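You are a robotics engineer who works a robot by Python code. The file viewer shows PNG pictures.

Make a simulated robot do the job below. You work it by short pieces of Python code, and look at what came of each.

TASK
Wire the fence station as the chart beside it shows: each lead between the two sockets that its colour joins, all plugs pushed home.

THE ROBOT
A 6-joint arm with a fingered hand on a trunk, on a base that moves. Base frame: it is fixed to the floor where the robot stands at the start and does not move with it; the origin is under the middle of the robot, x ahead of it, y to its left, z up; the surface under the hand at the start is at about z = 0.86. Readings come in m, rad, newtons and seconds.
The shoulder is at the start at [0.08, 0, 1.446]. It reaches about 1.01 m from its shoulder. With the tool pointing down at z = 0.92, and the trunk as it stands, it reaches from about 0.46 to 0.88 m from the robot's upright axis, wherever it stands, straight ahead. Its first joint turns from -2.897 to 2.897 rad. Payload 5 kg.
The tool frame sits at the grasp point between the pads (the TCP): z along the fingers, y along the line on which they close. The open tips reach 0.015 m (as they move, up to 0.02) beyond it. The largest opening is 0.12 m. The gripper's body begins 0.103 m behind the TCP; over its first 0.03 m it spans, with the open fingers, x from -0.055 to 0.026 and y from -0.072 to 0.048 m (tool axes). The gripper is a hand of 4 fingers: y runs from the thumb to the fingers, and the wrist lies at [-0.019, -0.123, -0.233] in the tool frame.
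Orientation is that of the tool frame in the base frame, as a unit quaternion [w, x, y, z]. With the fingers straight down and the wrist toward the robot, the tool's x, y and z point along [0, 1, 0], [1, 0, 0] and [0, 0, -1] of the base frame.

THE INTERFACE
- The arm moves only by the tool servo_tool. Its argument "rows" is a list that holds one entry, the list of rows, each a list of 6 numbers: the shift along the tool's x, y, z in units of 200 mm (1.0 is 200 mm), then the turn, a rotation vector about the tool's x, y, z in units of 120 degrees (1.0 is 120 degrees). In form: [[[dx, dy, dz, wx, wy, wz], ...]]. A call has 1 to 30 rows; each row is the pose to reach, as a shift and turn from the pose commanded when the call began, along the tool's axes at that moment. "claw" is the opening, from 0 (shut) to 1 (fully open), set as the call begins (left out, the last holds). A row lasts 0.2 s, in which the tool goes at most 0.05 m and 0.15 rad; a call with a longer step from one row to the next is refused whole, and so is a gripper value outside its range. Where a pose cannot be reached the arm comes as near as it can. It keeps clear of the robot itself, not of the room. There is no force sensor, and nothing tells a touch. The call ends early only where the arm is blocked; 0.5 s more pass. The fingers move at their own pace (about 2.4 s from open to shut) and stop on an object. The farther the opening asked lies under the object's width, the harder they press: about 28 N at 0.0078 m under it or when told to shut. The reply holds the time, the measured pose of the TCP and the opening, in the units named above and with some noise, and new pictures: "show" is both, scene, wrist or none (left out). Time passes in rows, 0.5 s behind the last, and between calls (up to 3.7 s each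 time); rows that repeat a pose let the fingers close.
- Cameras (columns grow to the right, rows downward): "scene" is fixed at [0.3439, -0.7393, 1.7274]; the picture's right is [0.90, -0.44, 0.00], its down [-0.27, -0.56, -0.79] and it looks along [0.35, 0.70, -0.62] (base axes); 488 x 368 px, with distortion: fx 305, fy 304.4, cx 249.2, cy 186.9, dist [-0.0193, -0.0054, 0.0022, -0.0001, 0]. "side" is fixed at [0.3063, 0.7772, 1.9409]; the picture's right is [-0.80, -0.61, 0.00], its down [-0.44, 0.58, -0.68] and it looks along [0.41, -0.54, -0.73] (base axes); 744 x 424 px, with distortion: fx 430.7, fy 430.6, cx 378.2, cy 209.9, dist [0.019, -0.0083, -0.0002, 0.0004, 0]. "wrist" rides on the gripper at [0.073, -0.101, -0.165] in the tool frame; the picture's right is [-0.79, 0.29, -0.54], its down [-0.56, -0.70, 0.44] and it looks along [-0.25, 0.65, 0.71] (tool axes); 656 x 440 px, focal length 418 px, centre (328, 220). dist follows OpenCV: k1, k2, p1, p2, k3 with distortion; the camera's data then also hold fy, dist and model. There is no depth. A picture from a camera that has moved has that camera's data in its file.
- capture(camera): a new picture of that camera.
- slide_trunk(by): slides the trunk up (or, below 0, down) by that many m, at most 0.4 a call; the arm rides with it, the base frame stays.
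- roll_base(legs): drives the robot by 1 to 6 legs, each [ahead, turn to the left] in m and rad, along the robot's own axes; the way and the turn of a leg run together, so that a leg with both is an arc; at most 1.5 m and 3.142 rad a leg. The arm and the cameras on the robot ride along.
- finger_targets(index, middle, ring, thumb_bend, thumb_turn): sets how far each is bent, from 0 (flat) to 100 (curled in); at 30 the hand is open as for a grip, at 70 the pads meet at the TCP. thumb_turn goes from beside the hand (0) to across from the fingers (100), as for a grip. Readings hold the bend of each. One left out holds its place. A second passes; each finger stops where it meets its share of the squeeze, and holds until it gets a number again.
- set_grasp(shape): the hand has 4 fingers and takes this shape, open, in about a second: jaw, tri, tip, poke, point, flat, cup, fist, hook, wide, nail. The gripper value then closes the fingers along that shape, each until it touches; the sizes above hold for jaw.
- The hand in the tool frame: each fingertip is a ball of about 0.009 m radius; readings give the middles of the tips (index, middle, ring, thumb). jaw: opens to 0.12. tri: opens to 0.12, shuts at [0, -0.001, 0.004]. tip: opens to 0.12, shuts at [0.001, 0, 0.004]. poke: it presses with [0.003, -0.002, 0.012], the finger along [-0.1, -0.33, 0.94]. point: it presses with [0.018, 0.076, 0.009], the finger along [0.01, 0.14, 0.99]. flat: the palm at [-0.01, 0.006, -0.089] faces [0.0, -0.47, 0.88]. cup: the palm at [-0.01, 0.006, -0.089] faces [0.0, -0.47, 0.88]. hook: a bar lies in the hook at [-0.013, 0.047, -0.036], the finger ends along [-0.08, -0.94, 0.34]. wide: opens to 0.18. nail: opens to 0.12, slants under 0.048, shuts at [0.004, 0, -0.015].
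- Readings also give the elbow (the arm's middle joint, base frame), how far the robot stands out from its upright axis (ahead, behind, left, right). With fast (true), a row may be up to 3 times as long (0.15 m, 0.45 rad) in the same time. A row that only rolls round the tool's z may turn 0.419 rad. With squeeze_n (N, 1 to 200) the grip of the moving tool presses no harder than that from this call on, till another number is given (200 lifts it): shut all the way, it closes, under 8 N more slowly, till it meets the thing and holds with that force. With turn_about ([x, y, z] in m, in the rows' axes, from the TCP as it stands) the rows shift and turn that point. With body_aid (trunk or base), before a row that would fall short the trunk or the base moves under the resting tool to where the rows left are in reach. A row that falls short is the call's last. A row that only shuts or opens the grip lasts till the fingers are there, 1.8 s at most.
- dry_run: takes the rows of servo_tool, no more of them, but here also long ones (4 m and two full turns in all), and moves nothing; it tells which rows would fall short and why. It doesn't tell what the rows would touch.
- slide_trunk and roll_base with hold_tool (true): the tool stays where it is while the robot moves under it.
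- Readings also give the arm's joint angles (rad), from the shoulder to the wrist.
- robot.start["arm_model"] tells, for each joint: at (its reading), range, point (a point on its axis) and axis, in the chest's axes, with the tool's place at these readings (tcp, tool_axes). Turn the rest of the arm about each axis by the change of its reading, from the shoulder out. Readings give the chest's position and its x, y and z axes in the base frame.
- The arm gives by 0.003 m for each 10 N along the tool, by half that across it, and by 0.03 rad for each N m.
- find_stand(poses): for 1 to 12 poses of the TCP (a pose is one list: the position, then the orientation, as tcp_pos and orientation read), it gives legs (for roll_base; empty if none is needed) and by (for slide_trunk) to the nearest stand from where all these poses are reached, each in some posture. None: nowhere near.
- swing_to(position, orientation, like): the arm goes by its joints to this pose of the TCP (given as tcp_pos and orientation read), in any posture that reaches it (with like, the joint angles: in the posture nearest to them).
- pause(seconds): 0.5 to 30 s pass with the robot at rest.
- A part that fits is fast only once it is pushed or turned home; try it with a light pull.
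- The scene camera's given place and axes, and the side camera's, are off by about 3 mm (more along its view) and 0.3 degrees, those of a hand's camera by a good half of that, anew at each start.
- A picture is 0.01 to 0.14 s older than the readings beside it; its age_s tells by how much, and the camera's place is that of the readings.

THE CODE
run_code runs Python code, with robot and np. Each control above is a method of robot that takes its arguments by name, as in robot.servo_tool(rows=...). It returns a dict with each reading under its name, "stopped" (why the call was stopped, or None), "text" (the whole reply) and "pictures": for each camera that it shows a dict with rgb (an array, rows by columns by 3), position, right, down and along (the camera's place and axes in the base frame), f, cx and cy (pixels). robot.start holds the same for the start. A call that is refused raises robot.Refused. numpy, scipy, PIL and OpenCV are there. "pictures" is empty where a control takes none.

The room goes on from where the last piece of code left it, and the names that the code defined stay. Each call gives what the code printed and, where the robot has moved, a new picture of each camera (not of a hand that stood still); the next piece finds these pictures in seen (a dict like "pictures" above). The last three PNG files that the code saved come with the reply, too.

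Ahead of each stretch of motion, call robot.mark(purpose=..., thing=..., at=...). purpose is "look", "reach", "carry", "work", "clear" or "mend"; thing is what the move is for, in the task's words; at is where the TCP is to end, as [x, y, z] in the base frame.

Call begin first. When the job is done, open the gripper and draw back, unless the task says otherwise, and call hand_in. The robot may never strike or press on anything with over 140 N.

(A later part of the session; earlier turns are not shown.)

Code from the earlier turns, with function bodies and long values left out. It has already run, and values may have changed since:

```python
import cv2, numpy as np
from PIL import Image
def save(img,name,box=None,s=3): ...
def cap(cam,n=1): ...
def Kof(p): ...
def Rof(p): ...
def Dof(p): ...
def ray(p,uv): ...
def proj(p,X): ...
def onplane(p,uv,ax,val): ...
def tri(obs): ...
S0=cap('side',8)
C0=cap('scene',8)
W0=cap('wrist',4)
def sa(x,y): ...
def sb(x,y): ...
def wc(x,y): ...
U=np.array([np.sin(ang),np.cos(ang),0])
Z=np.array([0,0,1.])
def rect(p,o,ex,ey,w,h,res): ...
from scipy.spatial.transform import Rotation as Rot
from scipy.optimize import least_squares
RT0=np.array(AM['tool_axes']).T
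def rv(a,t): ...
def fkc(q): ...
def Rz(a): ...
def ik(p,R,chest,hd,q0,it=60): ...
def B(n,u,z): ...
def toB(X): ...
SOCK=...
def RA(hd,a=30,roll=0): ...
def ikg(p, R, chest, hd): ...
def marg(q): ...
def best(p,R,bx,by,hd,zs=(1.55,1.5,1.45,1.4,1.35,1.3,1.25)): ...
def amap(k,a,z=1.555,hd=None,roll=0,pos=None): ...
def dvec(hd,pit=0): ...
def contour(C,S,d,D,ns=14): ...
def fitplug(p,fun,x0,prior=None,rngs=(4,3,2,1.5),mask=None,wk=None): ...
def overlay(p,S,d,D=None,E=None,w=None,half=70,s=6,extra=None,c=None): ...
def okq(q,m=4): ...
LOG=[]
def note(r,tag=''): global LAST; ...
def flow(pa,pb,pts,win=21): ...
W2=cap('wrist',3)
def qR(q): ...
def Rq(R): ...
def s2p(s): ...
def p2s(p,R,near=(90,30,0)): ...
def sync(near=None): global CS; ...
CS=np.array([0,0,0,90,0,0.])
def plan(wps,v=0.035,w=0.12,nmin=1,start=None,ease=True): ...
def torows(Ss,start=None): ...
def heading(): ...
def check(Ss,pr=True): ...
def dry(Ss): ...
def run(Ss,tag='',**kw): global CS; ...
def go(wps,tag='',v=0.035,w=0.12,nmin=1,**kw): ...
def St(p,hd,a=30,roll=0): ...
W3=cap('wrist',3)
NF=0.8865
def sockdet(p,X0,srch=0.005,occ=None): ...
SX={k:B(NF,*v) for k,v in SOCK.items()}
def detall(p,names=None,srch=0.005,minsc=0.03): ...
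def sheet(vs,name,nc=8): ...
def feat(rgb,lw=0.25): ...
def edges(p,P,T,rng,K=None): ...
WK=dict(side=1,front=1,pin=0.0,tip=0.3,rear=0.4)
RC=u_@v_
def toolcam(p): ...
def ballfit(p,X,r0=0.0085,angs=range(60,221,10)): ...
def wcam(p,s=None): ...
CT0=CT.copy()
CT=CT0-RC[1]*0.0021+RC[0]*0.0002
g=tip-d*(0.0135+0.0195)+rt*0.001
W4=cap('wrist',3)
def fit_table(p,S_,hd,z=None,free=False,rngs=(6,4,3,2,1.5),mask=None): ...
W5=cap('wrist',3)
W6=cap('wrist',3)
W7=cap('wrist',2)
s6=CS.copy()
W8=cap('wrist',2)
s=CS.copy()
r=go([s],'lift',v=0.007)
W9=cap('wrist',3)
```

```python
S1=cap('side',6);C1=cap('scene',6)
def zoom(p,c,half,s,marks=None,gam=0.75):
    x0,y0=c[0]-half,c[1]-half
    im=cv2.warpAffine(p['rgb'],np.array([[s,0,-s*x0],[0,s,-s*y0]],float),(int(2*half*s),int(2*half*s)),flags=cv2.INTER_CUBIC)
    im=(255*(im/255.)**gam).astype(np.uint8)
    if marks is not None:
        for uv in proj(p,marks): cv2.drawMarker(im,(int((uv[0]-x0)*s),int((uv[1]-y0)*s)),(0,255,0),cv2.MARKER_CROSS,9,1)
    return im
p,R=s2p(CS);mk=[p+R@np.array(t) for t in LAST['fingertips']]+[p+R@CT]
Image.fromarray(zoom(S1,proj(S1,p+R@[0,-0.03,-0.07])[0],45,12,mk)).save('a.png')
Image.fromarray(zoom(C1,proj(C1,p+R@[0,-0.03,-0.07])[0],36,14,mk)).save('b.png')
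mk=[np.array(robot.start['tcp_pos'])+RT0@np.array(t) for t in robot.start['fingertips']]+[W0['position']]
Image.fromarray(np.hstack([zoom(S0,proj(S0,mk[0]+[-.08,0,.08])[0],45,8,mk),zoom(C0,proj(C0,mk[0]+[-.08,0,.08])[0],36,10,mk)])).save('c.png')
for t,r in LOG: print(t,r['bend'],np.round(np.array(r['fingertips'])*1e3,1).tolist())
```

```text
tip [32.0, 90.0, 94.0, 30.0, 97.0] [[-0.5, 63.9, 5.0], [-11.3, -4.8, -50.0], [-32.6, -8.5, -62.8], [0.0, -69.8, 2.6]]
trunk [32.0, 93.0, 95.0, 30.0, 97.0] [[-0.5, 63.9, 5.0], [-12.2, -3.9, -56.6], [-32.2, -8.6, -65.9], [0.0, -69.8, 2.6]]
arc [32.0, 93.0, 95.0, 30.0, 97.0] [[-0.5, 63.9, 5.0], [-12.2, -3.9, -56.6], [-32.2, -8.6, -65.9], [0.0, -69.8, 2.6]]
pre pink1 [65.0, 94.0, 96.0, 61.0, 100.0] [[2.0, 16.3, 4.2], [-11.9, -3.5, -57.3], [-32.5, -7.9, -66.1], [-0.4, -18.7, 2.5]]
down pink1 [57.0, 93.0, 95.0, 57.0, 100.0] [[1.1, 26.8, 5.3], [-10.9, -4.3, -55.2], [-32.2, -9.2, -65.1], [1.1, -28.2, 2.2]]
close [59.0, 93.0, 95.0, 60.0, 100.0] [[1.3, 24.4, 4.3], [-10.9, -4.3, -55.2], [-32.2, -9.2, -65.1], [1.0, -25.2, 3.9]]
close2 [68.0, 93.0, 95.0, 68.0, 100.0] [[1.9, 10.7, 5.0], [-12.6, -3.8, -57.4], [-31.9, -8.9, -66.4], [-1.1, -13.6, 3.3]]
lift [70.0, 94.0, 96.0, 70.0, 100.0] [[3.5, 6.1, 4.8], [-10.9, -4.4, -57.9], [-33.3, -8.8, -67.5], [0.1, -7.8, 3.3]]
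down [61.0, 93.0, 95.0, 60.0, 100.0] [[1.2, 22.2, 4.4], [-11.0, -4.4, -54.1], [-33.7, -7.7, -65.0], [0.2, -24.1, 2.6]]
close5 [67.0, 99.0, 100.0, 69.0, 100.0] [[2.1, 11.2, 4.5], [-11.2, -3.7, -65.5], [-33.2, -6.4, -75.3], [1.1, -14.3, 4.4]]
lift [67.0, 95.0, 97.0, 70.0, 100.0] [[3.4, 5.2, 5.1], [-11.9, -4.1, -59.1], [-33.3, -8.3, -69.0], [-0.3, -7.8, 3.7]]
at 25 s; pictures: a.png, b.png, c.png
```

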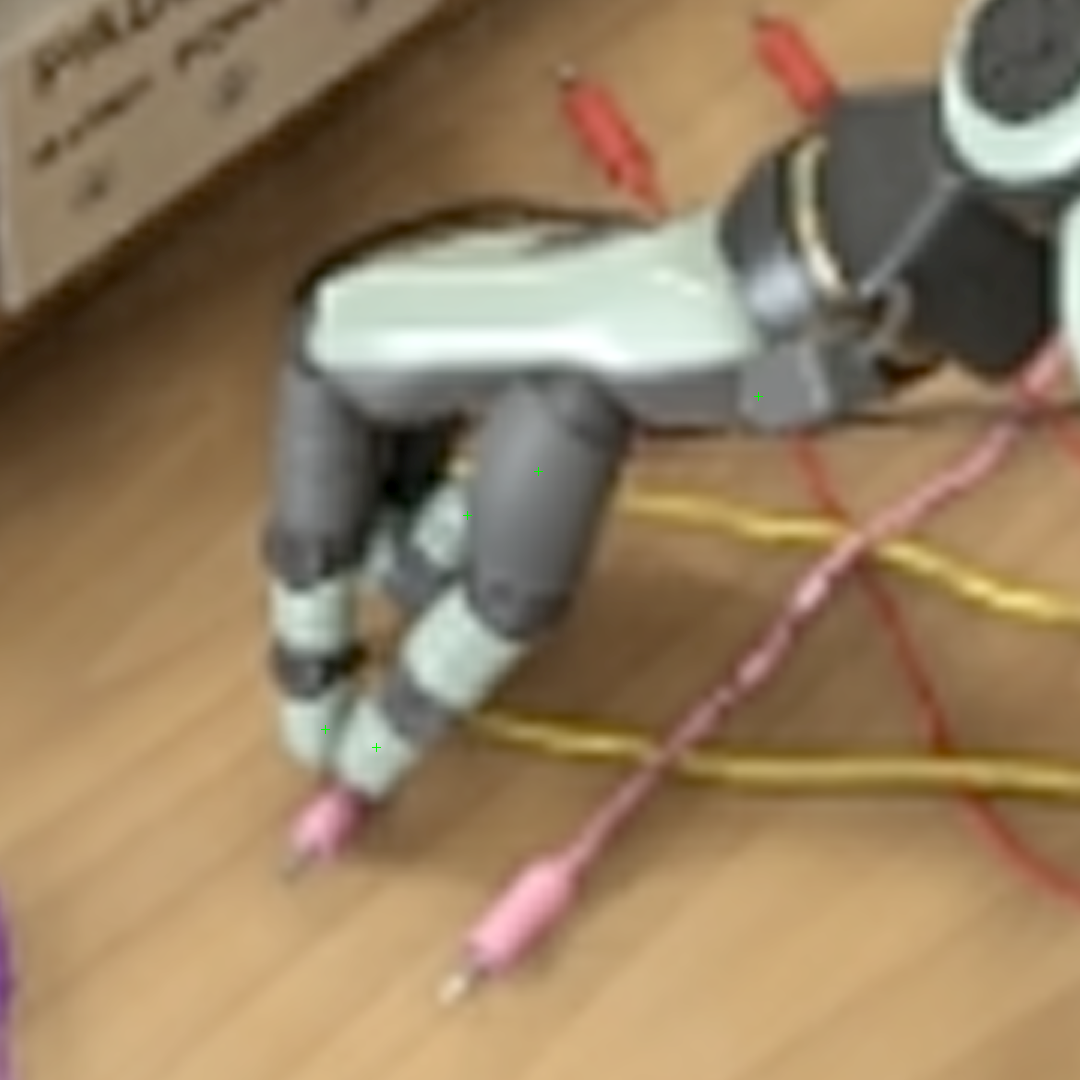

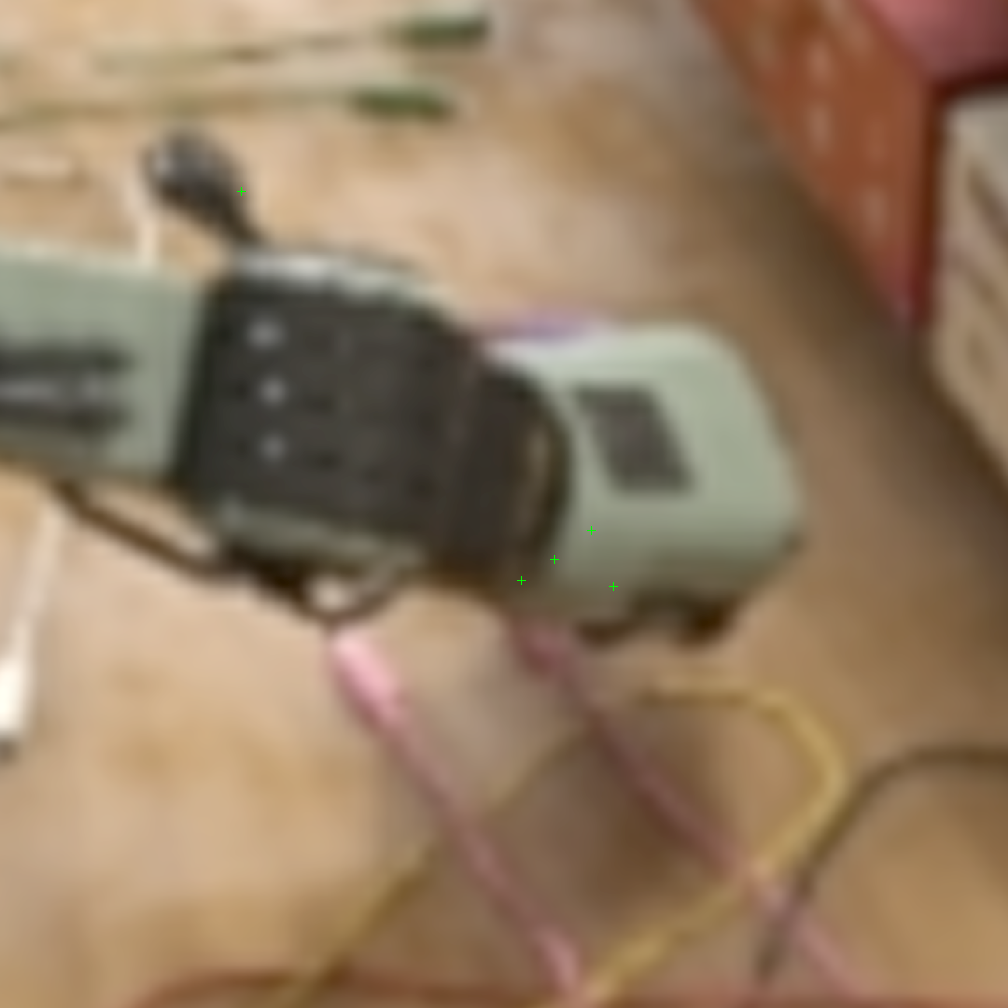

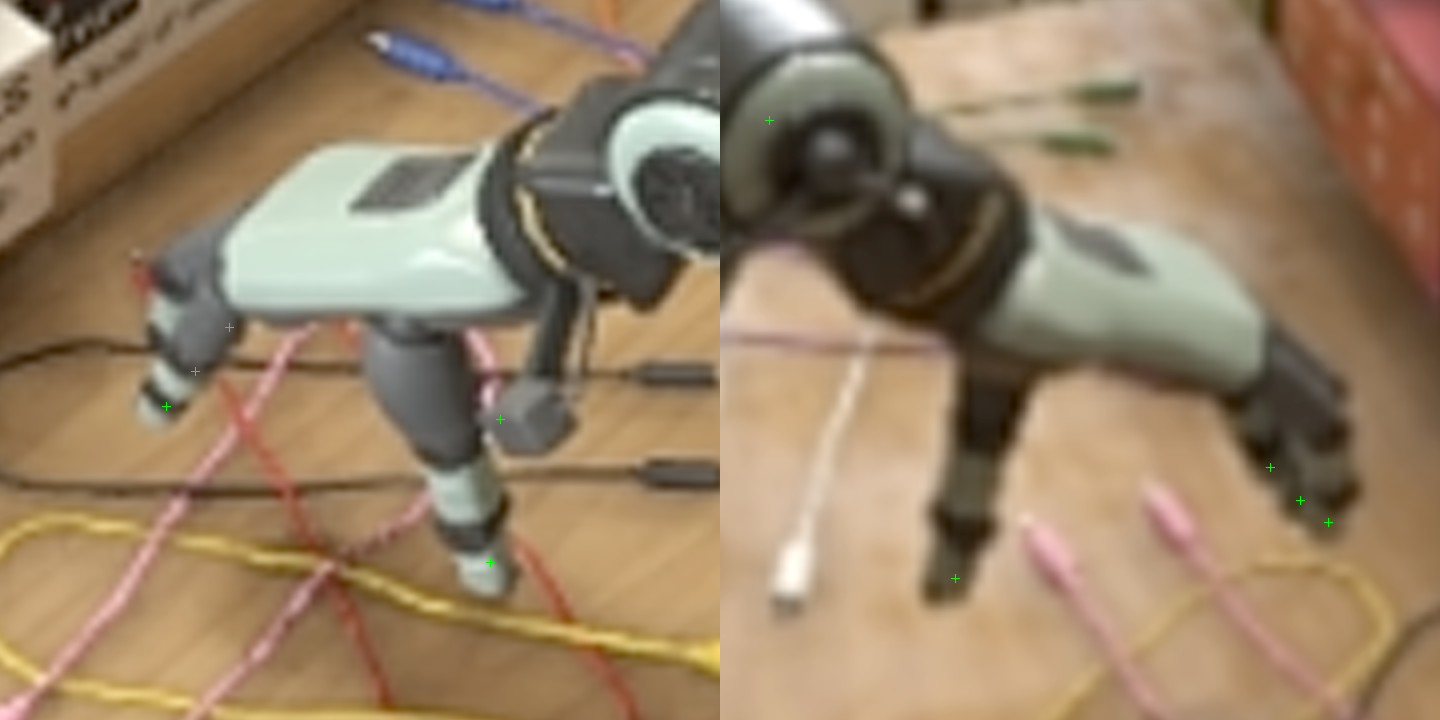

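```python
robot.mark(purpose='mend',thing='pink lead, first plug: grip with the nails',at=g.tolist())
r=note(robot.set_grasp(shape='nail'),'nail');print(r['bend'],r['fingertips'])
s=CS.copy();s[4]=25;s[2]=0.888
r=run(plan([s],nmin=10),'narrow',claw=0.21,squeeze_n=200);print(r['bend'],r['fingertips'])
W10=cap('wrist',3);save(W10['rgb'],'b.png',(240,220,420,400),6)
S1=cap('side',4)
p,R=s2p(CS);mk=[p+R@np.array(t) for t in LAST['fingertips']]+[p+R@CT]
Image.fromarray(zoom(S1,proj(S1,p+R@[0,-0.01,-0.04])[0],35,14,mk)).save('a.png')
```

```text
nail t 26.3 stop None tcpB [0.7591 0.2672 0.8949] open 0.1109 q [104.   3.   0.  83.  45. -73. -35.] chest [0.2892 0.2439 1.5539]
[33.0, 93.0, 95.0, 33.0, 98.0] [[-0.0007, 0.0602, 0.0059], [-0.0107, -0.0045, -0.0554], [-0.0327, -0.0076, -0.0657], [0.0005, -0.0652, 0.004]]
narrow t 28.9 stop None tcpB [0.7597 0.2659 0.8878] open 0.0251 q [102.   1.   0.  85.  41. -70. -35.] chest [0.2891 0.244  1.5539]
   errB mm [ 0.2 -1.4 -0.2] deg [-0.09 -0.06  0.08] tips [[4.8, 21.3, -14.3], [2.5, -21.3, -16.2]]
[72.0, 93.0, 95.0, 48.0, 100.0] [[0.0048, 0.0213, -0.0143], [-0.0121, -0.0042, -0.0559], [-0.0327, -0.0076, -0.0657], [0.0025, -0.0213, -0.0162]]
at 29 s; pictures: scene, wrist, side, b.png, a.png
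```

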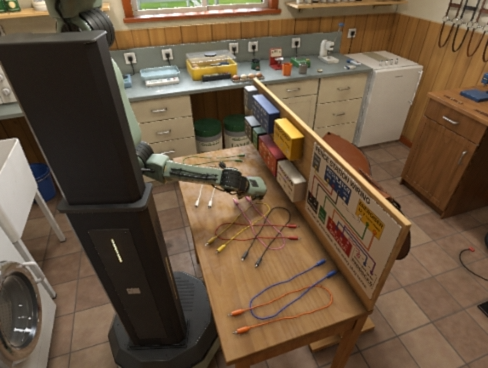

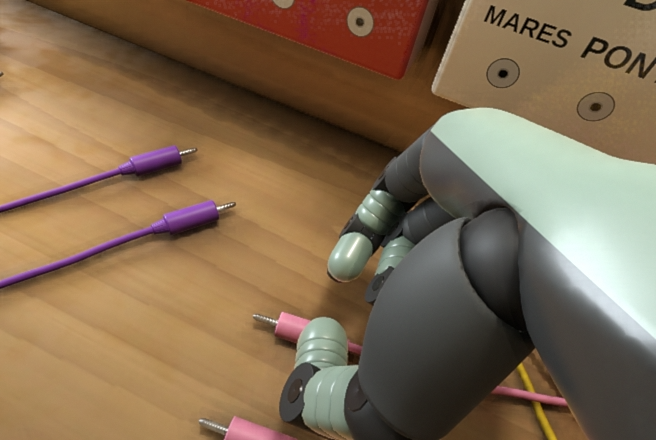

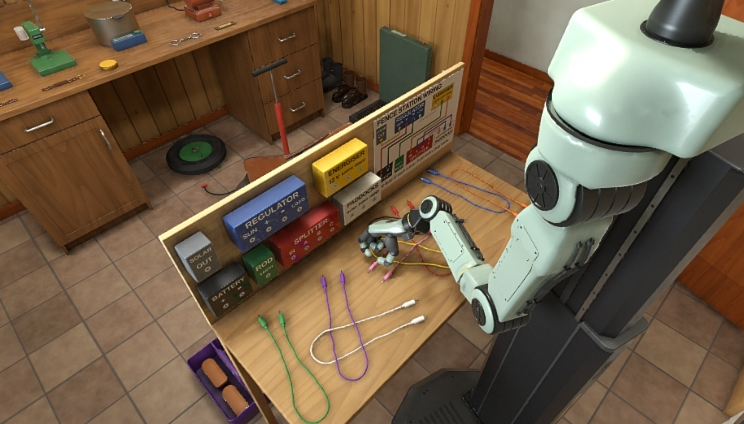

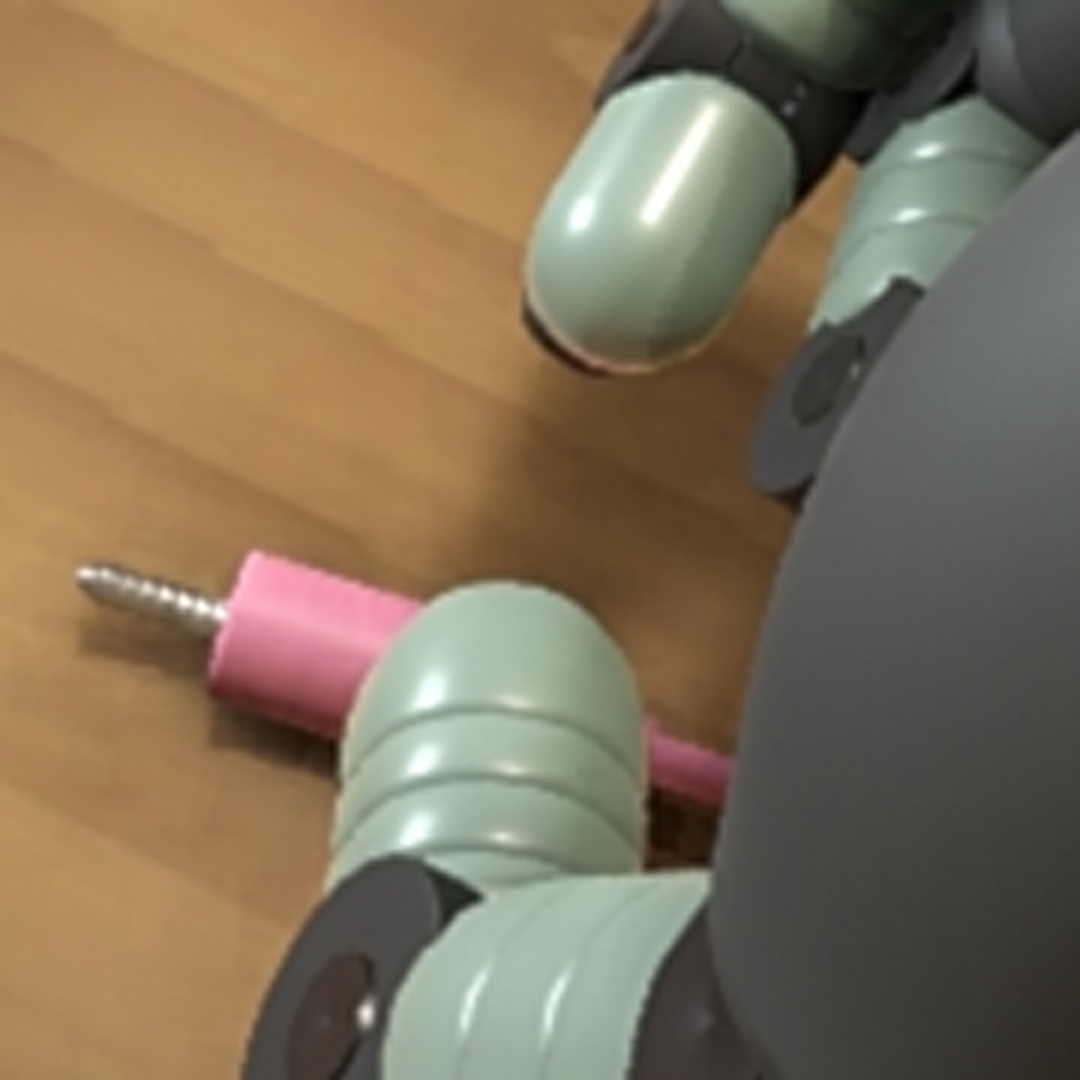

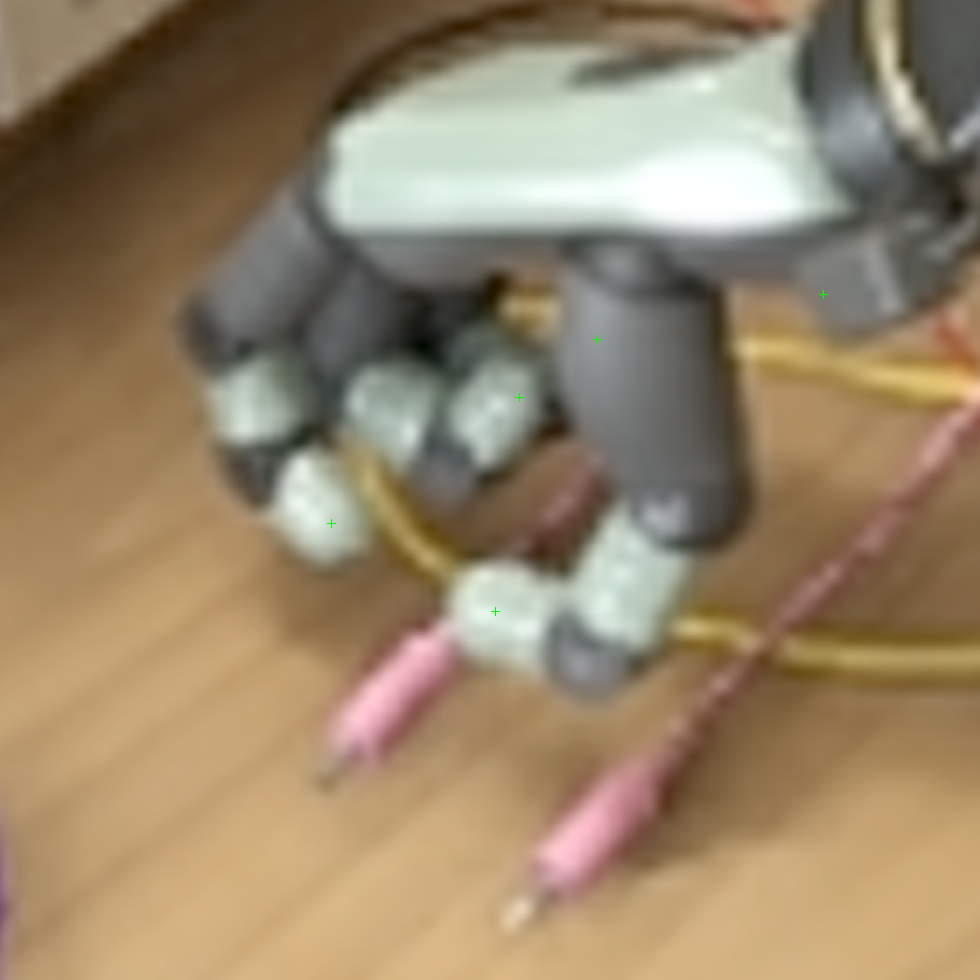

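```python
ZT=0.869
W7c=wcam(W7,np.r_[CS[:2],0.8755])
S,h,im=fit_table(W7c,[0.785,0.188,ZT],89,free=True)
W10c=wcam(W10)
def frontmask(L): return lambda P,K,S,d:((P-S)@d>-L).astype(float)
S2,h2,im2=fit_table(W10c,S,h,mask=frontmask(0.012));Image.fromarray(np.hstack([im,im2])).save('a.png')
Xi=np.array(LAST['fingertips'][0]);print(ballfit(toolcam(W10),Xi,angs=list(range(20,91,10))+list(range(170,221,10))),proj(toolcam(W10),Xi))
PP=np.array([0.0036,0,-0.015])
def grasp_state(S,hd,a,ztip,back=0.018):
    X=S-dvec(hd)*back;X[2]=ztip;return St(X-RA(hd,a)@PP,hd,a)
gs=grasp_state((S+S2)/2,h,25,0.8725);print(gs,CS)
r=go([gs],'down',v=0.009);print(r['bend'],r['fingertips'])
W11=cap('wrist',2);save(W11['rgb'],'b.png',(240,220,420,400),6)
detall(wcam(W10c,np.r_[W10c['tcp']]),['MARES','PONY']);detall(wcam(W11),['MARES','PONY']);
```

```text
plug S [0.7844 0.1879 0.869 ] hd 91.2 [ 6.78 29.47 13.57] e 0.67
plug S [0.784  0.1884 0.869 ] hd 91.0 [ 6.5  30.   13.49] e 0.21
(array([345.2239, 263.5569]), np.float64(0.008897623143397999), np.float64(0.5120060125448491)) [[343.3449 262.7359]]
[ 0.7845  0.1732  0.8574 91.249  25.      0.    ] [ 0.7874  0.1678  0.888  89.     25.      0.    ]
down t 30.3 stop None tcpB [0.7572 0.272  0.859 ] open 0.0255 q [102.   3.   0.  79.  43. -68. -40.] chest [0.289  0.2439 1.5539]
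   errB mm [ 1.4 -0.3  1.6] deg [-0.07  0.43 -0.24] tips [[4.3, 21.6, -14.9], [3.7, -22.2, -16.9]]
[72.0, 93.0, 95.0, 48.0, 100.0] [[0.0043, 0.0216, -0.0149], [-0.0112, -0.0042, -0.0564], [-0.0327, -0.0076, -0.0657], [0.0037, -0.0222, -0.0169]]
   MARES [502.54  73.35] [-0.  -0.8 -0.6] 0.103
   PONY [595.16 106.74] [-0.  -1.3 -0.6] 0.077
   MARES [552.84  20.85] [-0.  -1.1 -2.2] 0.106
at 30 s; pictures: scene, wrist, side, a.png, b.png
```

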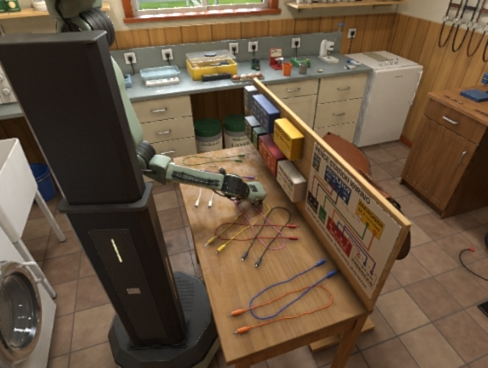

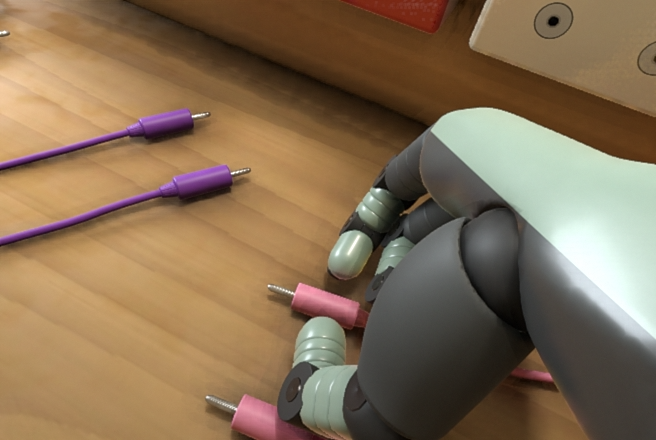

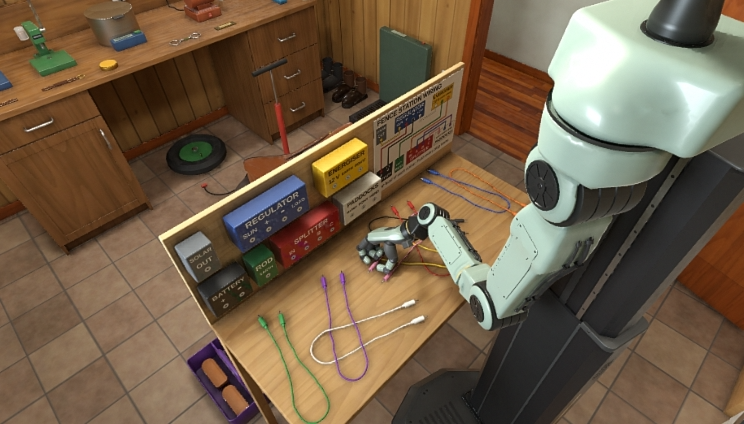

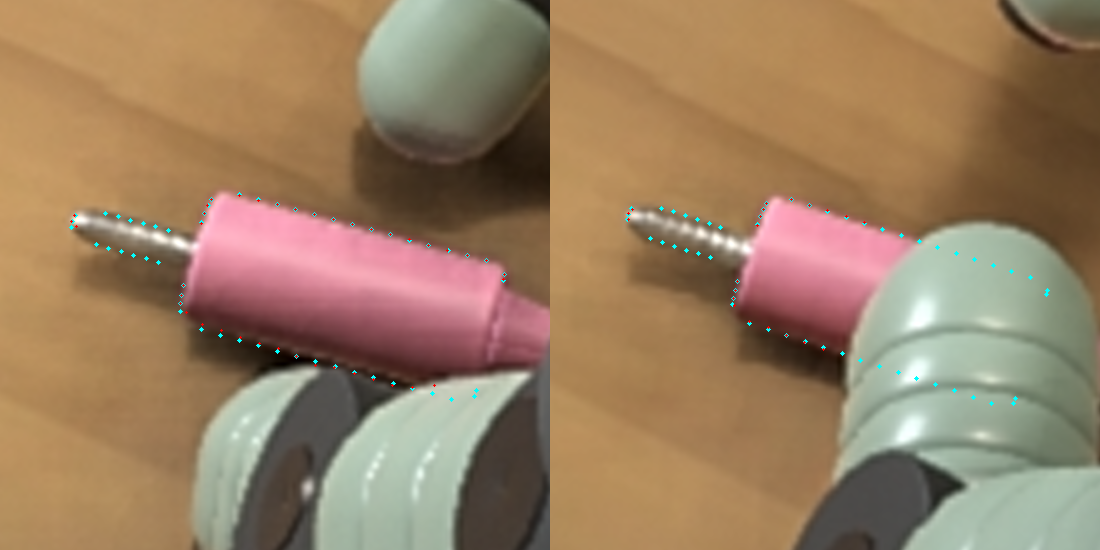

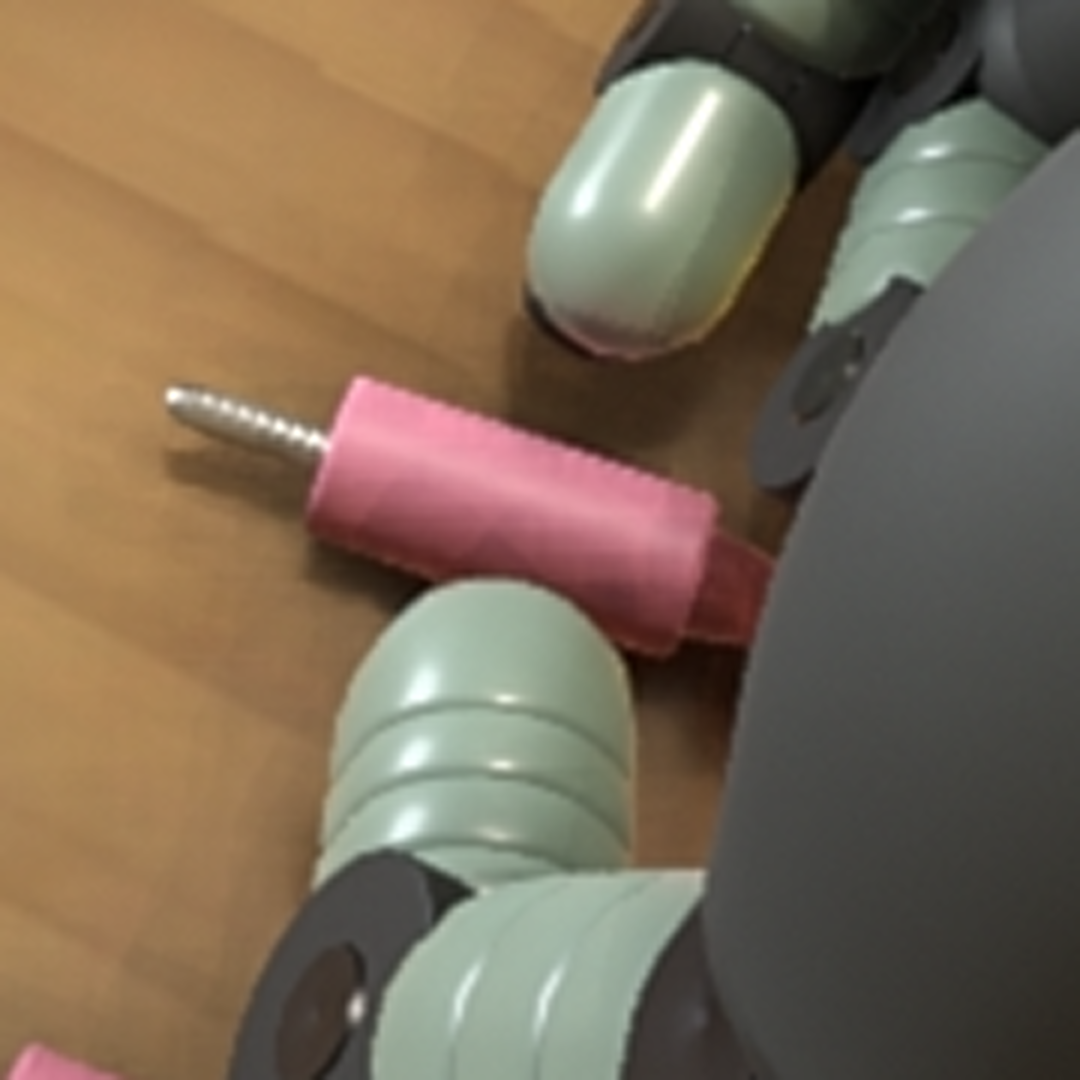

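```python
r=run([CS.copy()]*2,'close5',claw=0.0,squeeze_n=5);print(r['bend'],r['fingertips'])
W12=cap('wrist',2);save(W12['rgb'],'b.png',(240,220,420,400),6)
detall(wcam(W12),['MARES','PONY']);
```

```text
close5 t 32.2 stop None tcpB [0.7554 0.2715 0.8581] open 0.005 q [102.   2.   0.  79.  43. -67. -40.] chest [0.2891 0.2439 1.5539]
   errB mm [-0.4 -0.9  0.7] deg [ 0.15  0.13 -0.23] tips [[4.6, 9.9, -13.7], [2.6, -16.0, -16.7]]
[75.0, 97.0, 99.0, 48.0, 100.0] [[0.0046, 0.0099, -0.0137], [-0.0108, -0.0044, -0.0646], [-0.0334, -0.0079, -0.0717], [0.0026, -0.016, -0.0167]]
   MARES [555.78  16.63] [-0.  -1.6  0.1] 0.102
at 32 s; pictures: scene, wrist, side, b.png
```

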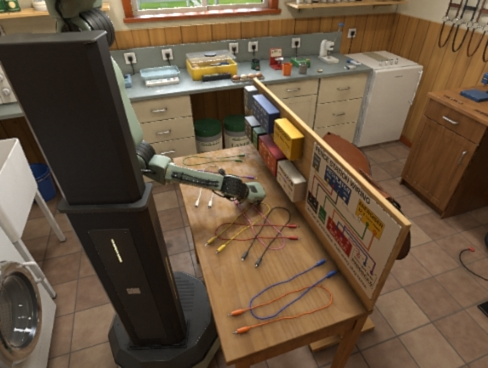

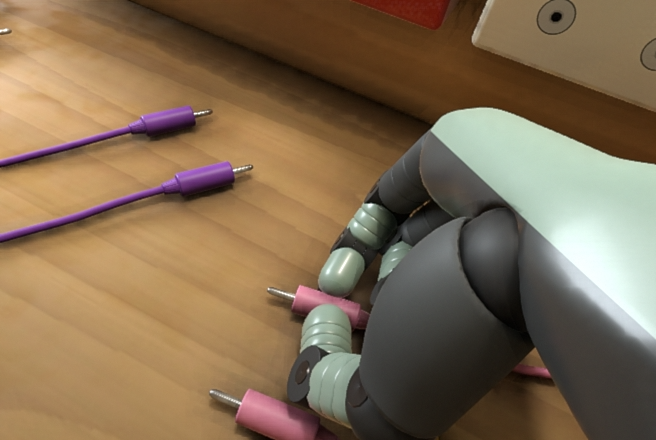

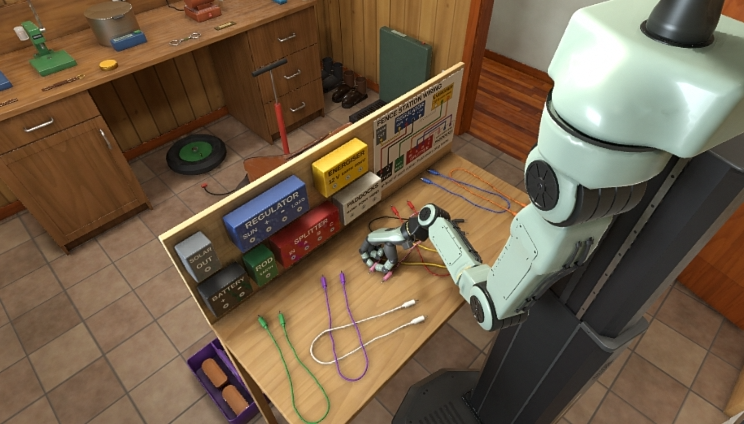

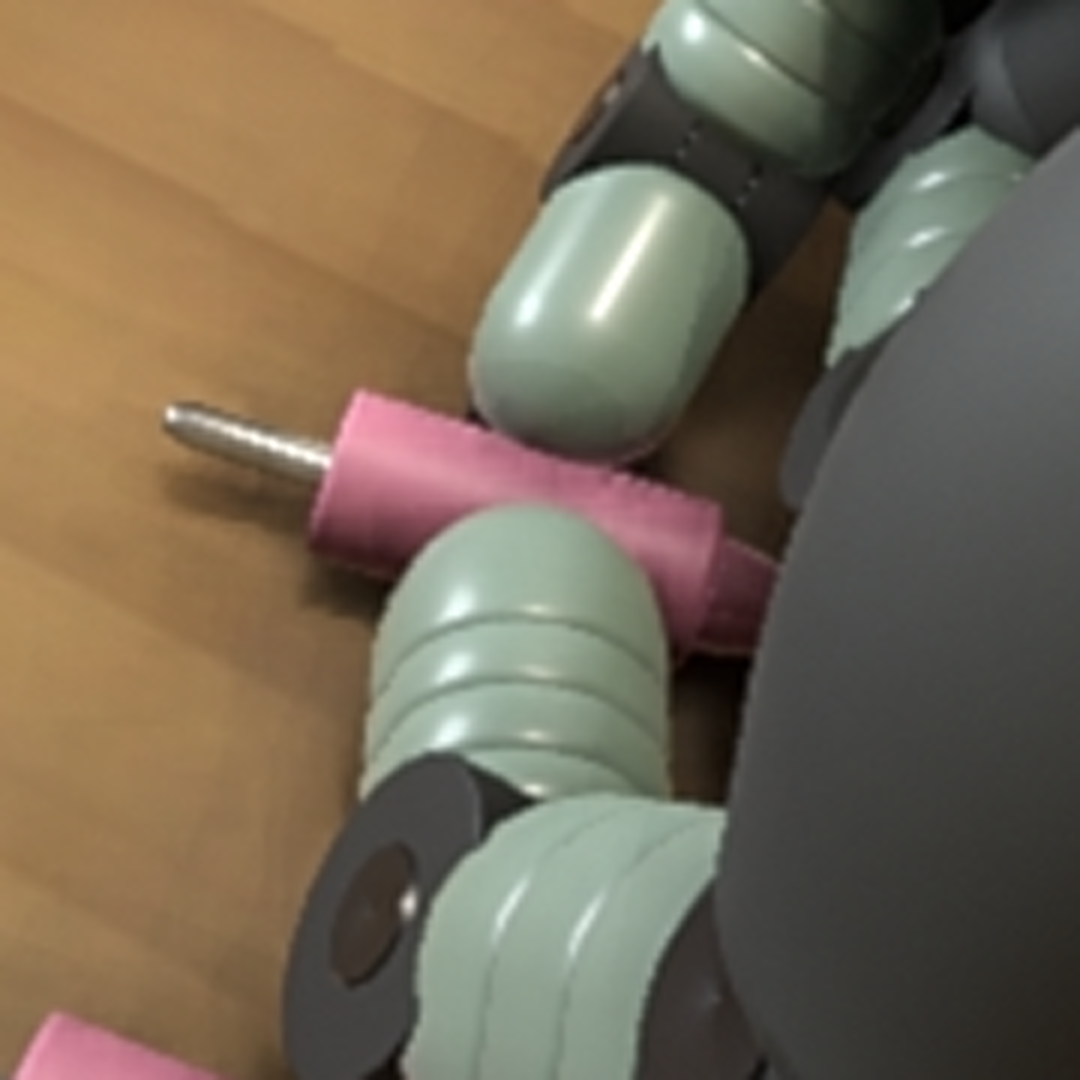

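```python
byt={t+str(i):r for i,(t,r) in enumerate(LOG)};print(list(byt))
VIEWS=[('W0',W0,robot.start),('W2',W2,LOG[2][1]),('W3',W3,LOG[3][1]),('W4',W4,LOG[4][1]),('W6',W6,LOG[7][1]),('W7',W7,LOG[8][1]),('W9',W9,LOG[10][1]),('W10',W10,LOG[12][1]),('W11',W11,LOG[13][1]),('W12',W12,LOG[14][1])]
import io,contextlib
def quiet(f,*a,**k):
    with contextlib.redirect_stdout(io.StringIO()): return f(*a,**k)
for k in SX: SX[k]=SX[k]-U*0.0015-Z*0.0005
OBS=[];vs=[]
PS={'purple1':(np.array([0.877,0.2938,0.8665]),-39.5),'purple2':(np.array([0.842,0.2497,0.8665]),-42.4),'pink2':(np.array([0.7297,0.1897,0.8665]),90)}
for i,(nm,p,r) in enumerate(VIEWS):
    o,v=quiet(detall,p,minsc=0.06)
    for k,uv in o.items(): OBS.append((i,'s',k,uv))
    for k,(S_,hd) in PS.items():
        if k=='pink2' and i>1: continue
        fun=lambda x:(S_+np.array([x[0],x[1],0])*1e-3,dvec(x[2]),dict(r=x[3]*1e-3,Lb=x[4]*1e-3,Lp=x[5]*1e-3,rp=0.0018))
        x,E,w,e=fitplug(p,fun,[0,0,hd,6.5,30,13],rngs=(6,4,3,2,1.5),wk=WK,prior=lambda x:(x[3:]-[6.5,30,13])/[.5,1,1])
        S,d,D=fun(x);OBS.append((i,'p',k,proj(p,S-0.002*d)[0]));print(nm,list(o),k,S,x[2:].round(2),round(e,2))
```

```text
['tip0', 'trunk1', 'arc2', 'pre pink13', 'down pink14', 'close5', 'close26', 'lift7', 'down8', 'close59', 'lift10', 'nail11', 'narrow12', 'down13', 'close514']
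W0 ['MARES', 'PONY'] purple1 [0.8791 0.2947 0.8665] [-39.3    6.35  29.66  12.41] 0.44
W0 ['MARES', 'PONY'] purple2 [0.8438 0.2505 0.8665] [-42.5    6.3   29.8   12.41] 0.31
W0 ['MARES', 'PONY'] pink2 [0.7298 0.1897 0.8665] [89.93  6.61 30.06 13.52] 0.32
W2 ['MARES', 'PONY', 'HERD'] purple1 [0.8787 0.2952 0.8665] [-39.54   6.36  29.51  12.02] 0.48
W2 ['MARES', 'PONY', 'HERD'] purple2 [0.8434 0.2511 0.8665] [-42.37   6.34  29.38  12.6 ] 0.37
W2 ['MARES', 'PONY', 'HERD'] pink2 [0.7297 0.1902 0.8665] [89.84  6.6  29.87 13.31] 0.31
W3 ['B', 'C', 'MARES', 'PONY'] purple1 [0.8764 0.2933 0.8665] [-39.91   6.39  29.48  12.57] 0.5
W3 ['B', 'C', 'MARES', 'PONY'] purple2 [0.8418 0.2493 0.8665] [-42.38   6.33  29.68  12.34] 0.27
W4 ['MARES', 'PONY'] purple1 [0.876  0.2936 0.8665] [-39.23   6.4   29.55  12.58] 0.47
W4 ['MARES', 'PONY'] purple2 [0.841  0.2494 0.8665] [-42.59   6.48  29.53  12.55] 0.48
W6 ['B', 'C', 'MARES', 'PONY'] purple1 [0.8789 0.2955 0.8665] [-39.12   6.47  29.77  12.39] 0.41
W6 ['B', 'C', 'MARES', 'PONY'] purple2 [0.8436 0.2511 0.8665] [-42.9    6.4   29.81  12.53] 0.41
W7 ['MARES', 'PONY'] purple1 [0.8784 0.2953 0.8665] [-39.77   6.41  29.53  12.37] 0.45
W7 ['MARES', 'PONY'] purple2 [0.8433 0.2513 0.8665] [-42.64   6.52  29.56  12.58] 0.51
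W9 ['B', 'C', 'MARES', 'PONY'] purple1 [0.8791 0.2942 0.8665] [-39.42   6.44  29.73  13.71] 0.5
W9 ['B', 'C', 'MARES', 'PONY'] purple2 [0.8441 0.25   0.8665] [-42.34   6.38  29.73  12.54] 0.3
W10 ['C', 'MARES', 'PONY'] purple1 [0.8773 0.2942 0.8665] [-39.24   6.34  29.41  12.55] 0.4
W10 ['C', 'MARES', 'PONY'] purple2 [0.8425 0.2502 0.8665] [-42.25   6.26  29.59  12.26] 0.29
W11 ['MARES'] purple1 [0.8773 0.2942 0.8665] [-39.27   6.39  29.47  12.46] 0.52
W11 ['MARES'] purple2 [0.8425 0.2502 0.8665] [-42.7    6.25  29.64  12.73] 0.32
W12 ['MARES'] purple1 [0.8769 0.2942 0.8665] [-39.31   6.38  29.43  12.17] 0.5
W12 ['MARES'] purple2 [0.8419 0.2501 0.8665] [-42.77   6.49  29.37  12.68] 0.5
at 32 s; pictures: none, as the robot has not moved
```

```python
BOX={'SOLAR':0,'SUN':1,'R+':1,'R-':1,'LOAD':1,'12V':2,'EARTH':2,'FENCE':2,'B+':3,'B-':3,'ROD':4,'IN':5,'A':5,'B':5,'C':5,'MARES':6,'PONY':6,'HERD':6}
def sockpos(k,b):
    # b: dn,dang,dz_low,dz_up,du[7] (mm, mrad)
    u,z=SOCK[k];uu=u-0.0015+b[4+BOX[k]]*1e-3
    return B(NF+b[0]*1e-3+(uu-0.35)*b[1]*1e-3,uu,z+(b[3] if z>1 else b[2])*1e-3)
def runba(VIEWS,OBS,PS,balls=()):
    nv=len(VIEWS);pk=list(PS)
    T0=[];R0=[]
    for nm,p,r in VIEWS:
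        Rt=Rof(p).T@RC;R0.append(Rt);T0.append(0.5*(np.array(r['tcp_pos'])+p.get('raw',p['position'])-Rt@CT0))
    K=Kof(W0)
    def unpack(x): return x[:6],x[6:17],x[17],x[18:18+2*len(pk)].reshape(-1,2),x[18+2*len(pk):].reshape(nv,6)
    def res(x):
        ex,b,zp,pp,vv=unpack(x);ct=CT0+ex[:3]*1e-3;rc=Rot.from_rotvec(ex[3:]*1e-3).as_matrix()@RC
        Rts=Rot.from_rotvec(vv[:,3:]*1e-3).as_matrix()@np.array(R0);out=[]
        for i,t,k,uv in OBS:
            X=sockpos(k,b) if t=='s' else PS[k][0]+np.r_[pp[pk.index(k)],zp]*1e-3
            c=rc@(Rts[i].T@(X-T0[i]-vv[i,:3]*1e-3)-ct);out.append(((K@c)[:2]/c[2]-uv)/(0.12 if t=='s' else 0.25))
        for X,uv in balls:
            c=rc@(X-ct);out.append(((K@c)[:2]/c[2]-uv)/2.0)
        return np.r_[np.concatenate(out),ex[:3]/1.8,ex[3:]/3.2,b[0]/3,b[1]/8,b[2:4]/3,b[4:]/3,(b[4:]-b[4:].mean())/0.6,(b[3]-b[2]+0.5)/1.0,(vv[:,:3]/0.6).ravel(),(vv[:,3:]/1.2).ravel()]
    o=least_squares(res,np.zeros(18+2*len(pk)+6*nv),loss='soft_l1',f_scale=2.0)
    sd=np.sqrt(np.diag(np.linalg.inv(o.jac.T@o.jac)));ex,b,zp,pp,vv=unpack(o.x)
    print('ex',ex.round(2),'+-',sd[:6].round(2));print('b',b.round(2),'+-',sd[6:17].round(2));print('zplug',0.8665+zp*1e-3,'+-',sd[17],'rms',np.sqrt(np.mean(o.fun[:2*len(OBS)]**2)))
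    return ex,b,zp,vv,T0
BALLS=[(np.array([.002,.0163,.0042]),np.array([324.68,286.40])),(np.array([.0011,.0268,.0053]),np.array([332.74,270.82])),(np.array([0.0048,0.0213,-0.0143]),np.array([345.22,263.56]))]
ex,b,zp,vv,T0=runba(VIEWS,OBS,PS,BALLS)
for (nm,_,r),t,v in zip(VIEWS,T0,vv): print(nm,toB(t+v[:3]*1e-3),v.round(1))
```

```text
ex [ 0.44  1.05  0.46 -4.25 -0.34  1.16] +- [0.68 0.86 0.86 2.17 1.63 1.85]
b [-0.29  3.26  0.   -0.45  0.25  0.25  0.25  0.25  0.25  0.3   0.26] +- [0.87 2.54 0.85 1.22 0.85 0.85 0.85 0.85 0.85 0.55 0.54]
zplug 0.8647763265302666 +- 1.5012282118637612 rms 0.2565637296888116
W0 [0.698  0.1561 0.9777] [-0.3  0.2  0.2 -0.3  0.2  0.9]
W2 [0.6961 0.1431 0.9773] [-0.2 -0.4  0.2 -1.2 -0.1  0.4]
W3 [0.7578 0.266  0.9049] [ 0.6  0.6  0.6  0.7 -0.4 -0.5]
W4 [0.7598 0.2664 0.8751] [ 0.5  0.5  0.1  1.1  0.  -0.6]
W6 [0.7598 0.2666 0.8997] [-0.1 -0.1 -0.9 -1.2  0.2  0.4]
W7 [0.7602 0.2666 0.8757] [-0.7 -0.7 -0.5  0.   0.   0. ]
W9 [0.7598 0.267  0.895 ] [-0.3 -0.  -0.3  0.3  0.2 -0.1]
W10 [0.7606 0.2663 0.8885] [ 0.1 -0.   0.6  0.2 -0.   0.1]
W11 [0.7579 0.2716 0.8595] [ 0.1 -0.3  0.1  0.  -0.1 -0.2]
W12 [0.7566 0.2722 0.8577] [ 0.4  0.1 -0.1  0.2  0.2 -0.3]
at 32 s; pictures: none, as the robot has not moved
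```

```python
CT=CT0+ex[:3]*1e-3;RC0=RC.copy();RCn=Rot.from_rotvec(ex[3:]*1e-3).as_matrix()@RC0
def wcam(p,s=None):
    s=CS if s is None else s
    Rt=Rof(p).T@RC0 if 'Rt' not in p else p['Rt'];q=dict(p);q['raw']=p.get('raw',p['position']);q['position']=np.array(s[:3])+Rt@CT;q['Rt']=Rt;q['tcp']=np.array(s[:3])
    Rc=RCn@Rt.T;q.update(right=Rc[0],down=Rc[1],along=Rc[2]);return q
def toolcam(p): 
    q=dict(p);q.update(position=CT.copy(),right=RCn[0],down=RCn[1],along=RCn[2]);return q
for k in SX: SX[k]=sockpos(k,b)
ZT=0.8655
s=CS.copy();s[2]-=0.0045;s[0]-=0.001
r=run([CS.copy(),(CS+s)/2,s],'sink',claw=0.16,squeeze_n=200);print(r['bend'],r['fingertips'])
W13=cap('wrist',2);save(W13['rgb'],'b.png',(240,220,420,400),6)
print(flow(W12,W13,np.array([(555,16),(190,118),(232,173),(240,405)],float))-np.array([(555,16),(190,118),(232,173),(240,405)]))
s12=s.copy();s12[2]+=0.0045;s12[0]+=0.001
for p_ in (wcam(W12,s12),wcam(W13)):
    fit_table(p_,PS['purple2'][0],-42.4);detall(p_,['MARES'])
```

```text
sink t 34.1 stop None tcpB [0.7557 0.2715 0.8543] open 0.0217 q [102.   3.   0.  78.  43. -67. -41.] chest [0.2888 0.2439 1.5539]
   errB mm [ 0.9 -0.7  1.4] deg [ 0.06  0.2  -0.21] tips [[4.4, 20.2, -15.3], [2.1, -20.9, -17.3]]
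[72.0, 93.0, 95.0, 48.0, 100.0] [[0.0044, 0.0202, -0.0153], [-0.0118, -0.0045, -0.0558], [-0.0326, -0.0081, -0.0664], [0.0021, -0.0209, -0.0173]]
[[ 4.6757 -7.6416]
 [ 0.6924 -4.7576]
 [ 1.3735 -5.0452]
 [16.2098 28.8777]]
plug S [0.8437 0.2515 0.8655] hd -42.6 [ 6.52 29.85 13.26] e 0.54
   MARES [555.79  16.63] [-0.   0.1 -0.5] 0.102
plug S [0.8424 0.2504 0.8655] hd -42.2 [ 6.52 29.81 13.27] e 0.54
at 34 s; pictures: scene, wrist, side, b.png
```

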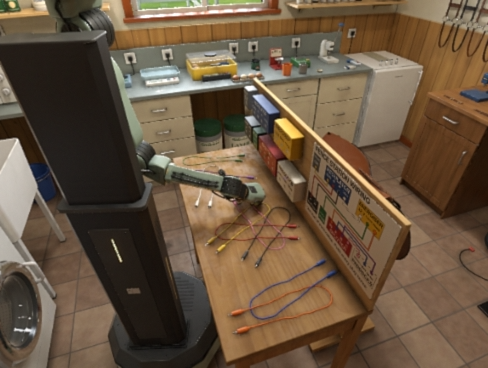

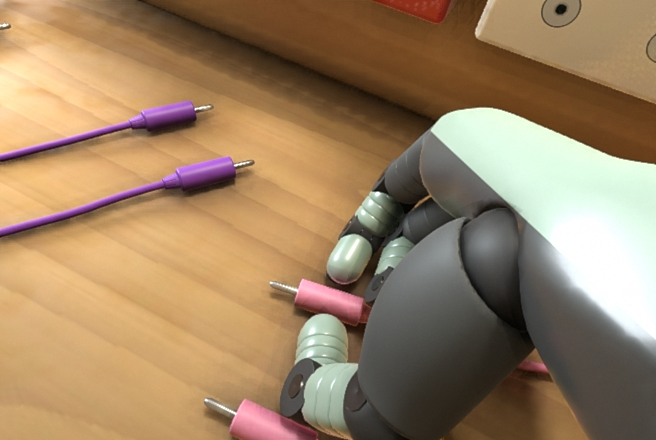

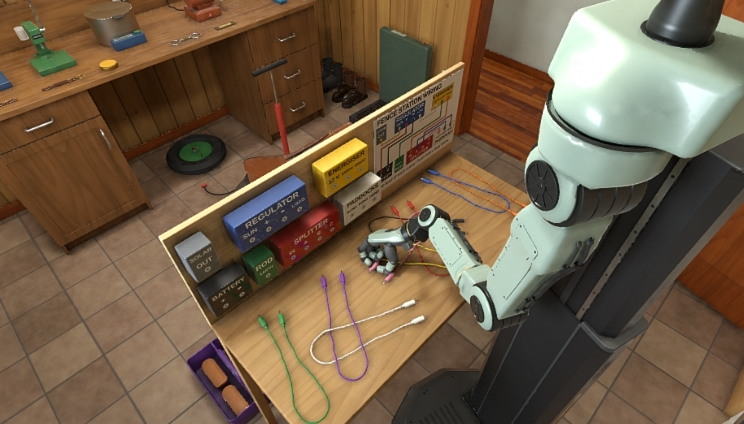

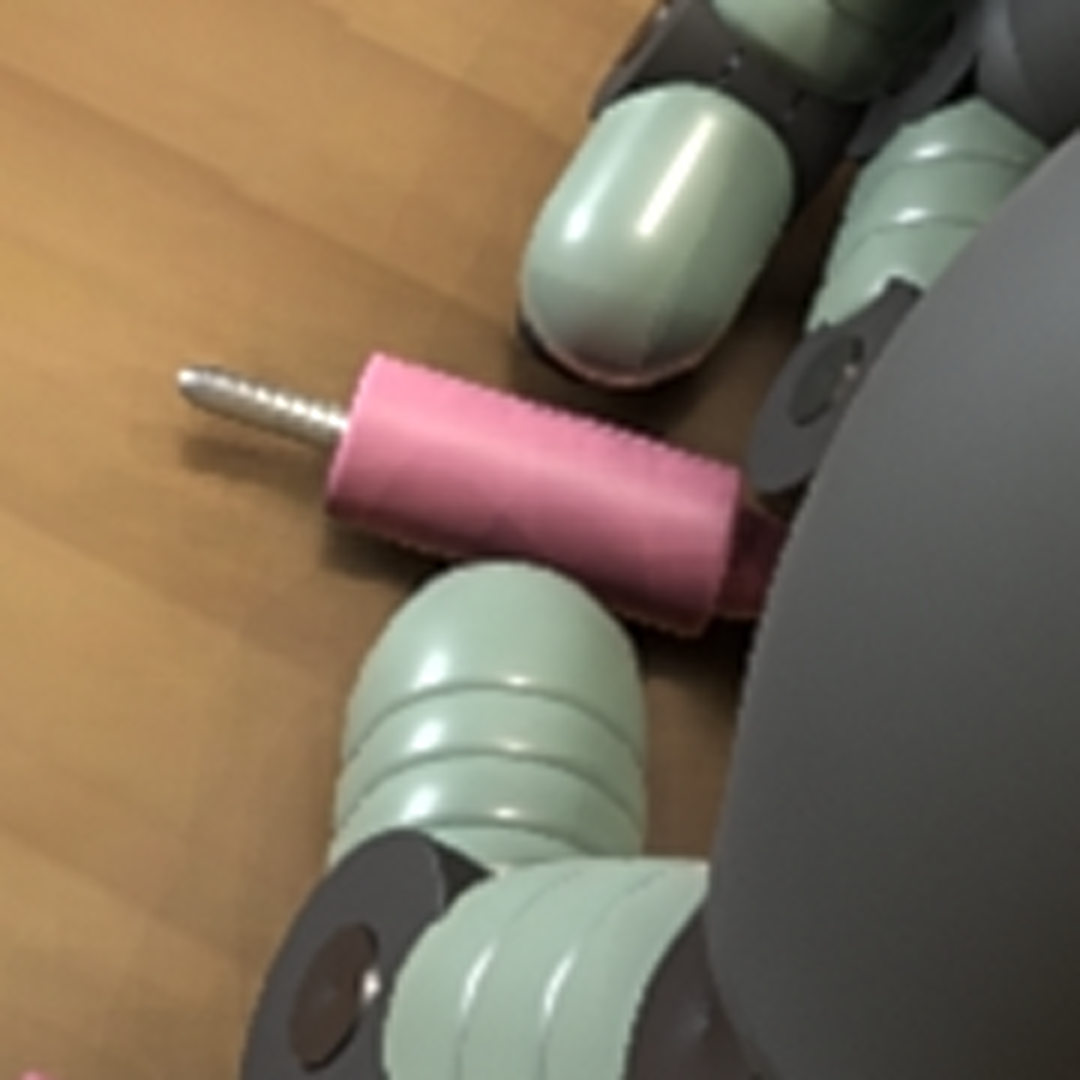

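```python
r=run([CS.copy()]*2,'close5',claw=0.0,squeeze_n=5);print(r['bend'],r['fingertips'])
W14=cap('wrist',2);save(W14['rgb'],'a.png',(240,220,420,400),6)
s=CS.copy();s[2]+=0.02
r=go([s],'lift',v=0.008);print(r['bend'],r['fingertips'])
W15=cap('wrist',3);save(W15['rgb'],'b.png',(240,220,420,400),6)
```

```text
close5 t 36.4 stop None tcpB [0.7561 0.2713 0.8546] open 0.0078 q [102.   3.   0.  79.  43. -67. -41.] chest [0.2889 0.244  1.5539]
   errB mm [ 1.2 -1.   1.7] deg [ 0.08  0.04 -0.25] tips [[4.4, 11.5, -13.8], [2.9, -16.5, -17.3]]
[74.0, 93.0, 95.0, 48.0, 100.0] [[0.0044, 0.0115, -0.0138], [-0.0119, -0.0047, -0.0564], [-0.0327, -0.0072, -0.0641], [0.0029, -0.0165, -0.0173]]
lift t 38.3 stop None tcpB [0.755  0.2726 0.8737] open 0.0059 q [102.   2.   0.  82.  42. -70. -39.] chest [0.2891 0.2439 1.5539]
   errB mm [0.2 0.4 0.8] deg [-0.04  0.17  0.2 ] tips [[4.4, 11.5, -13.8], [3.1, -16.0, -16.3]]
[74.0, 97.0, 99.0, 48.0, 100.0] [[0.0044, 0.0115, -0.0138], [-0.0117, -0.0045, -0.0644], [-0.0326, -0.0073, -0.0729], [0.0031, -0.016, -0.0163]]
at 38 s; pictures: scene, wrist, side, a.png, b.png
```

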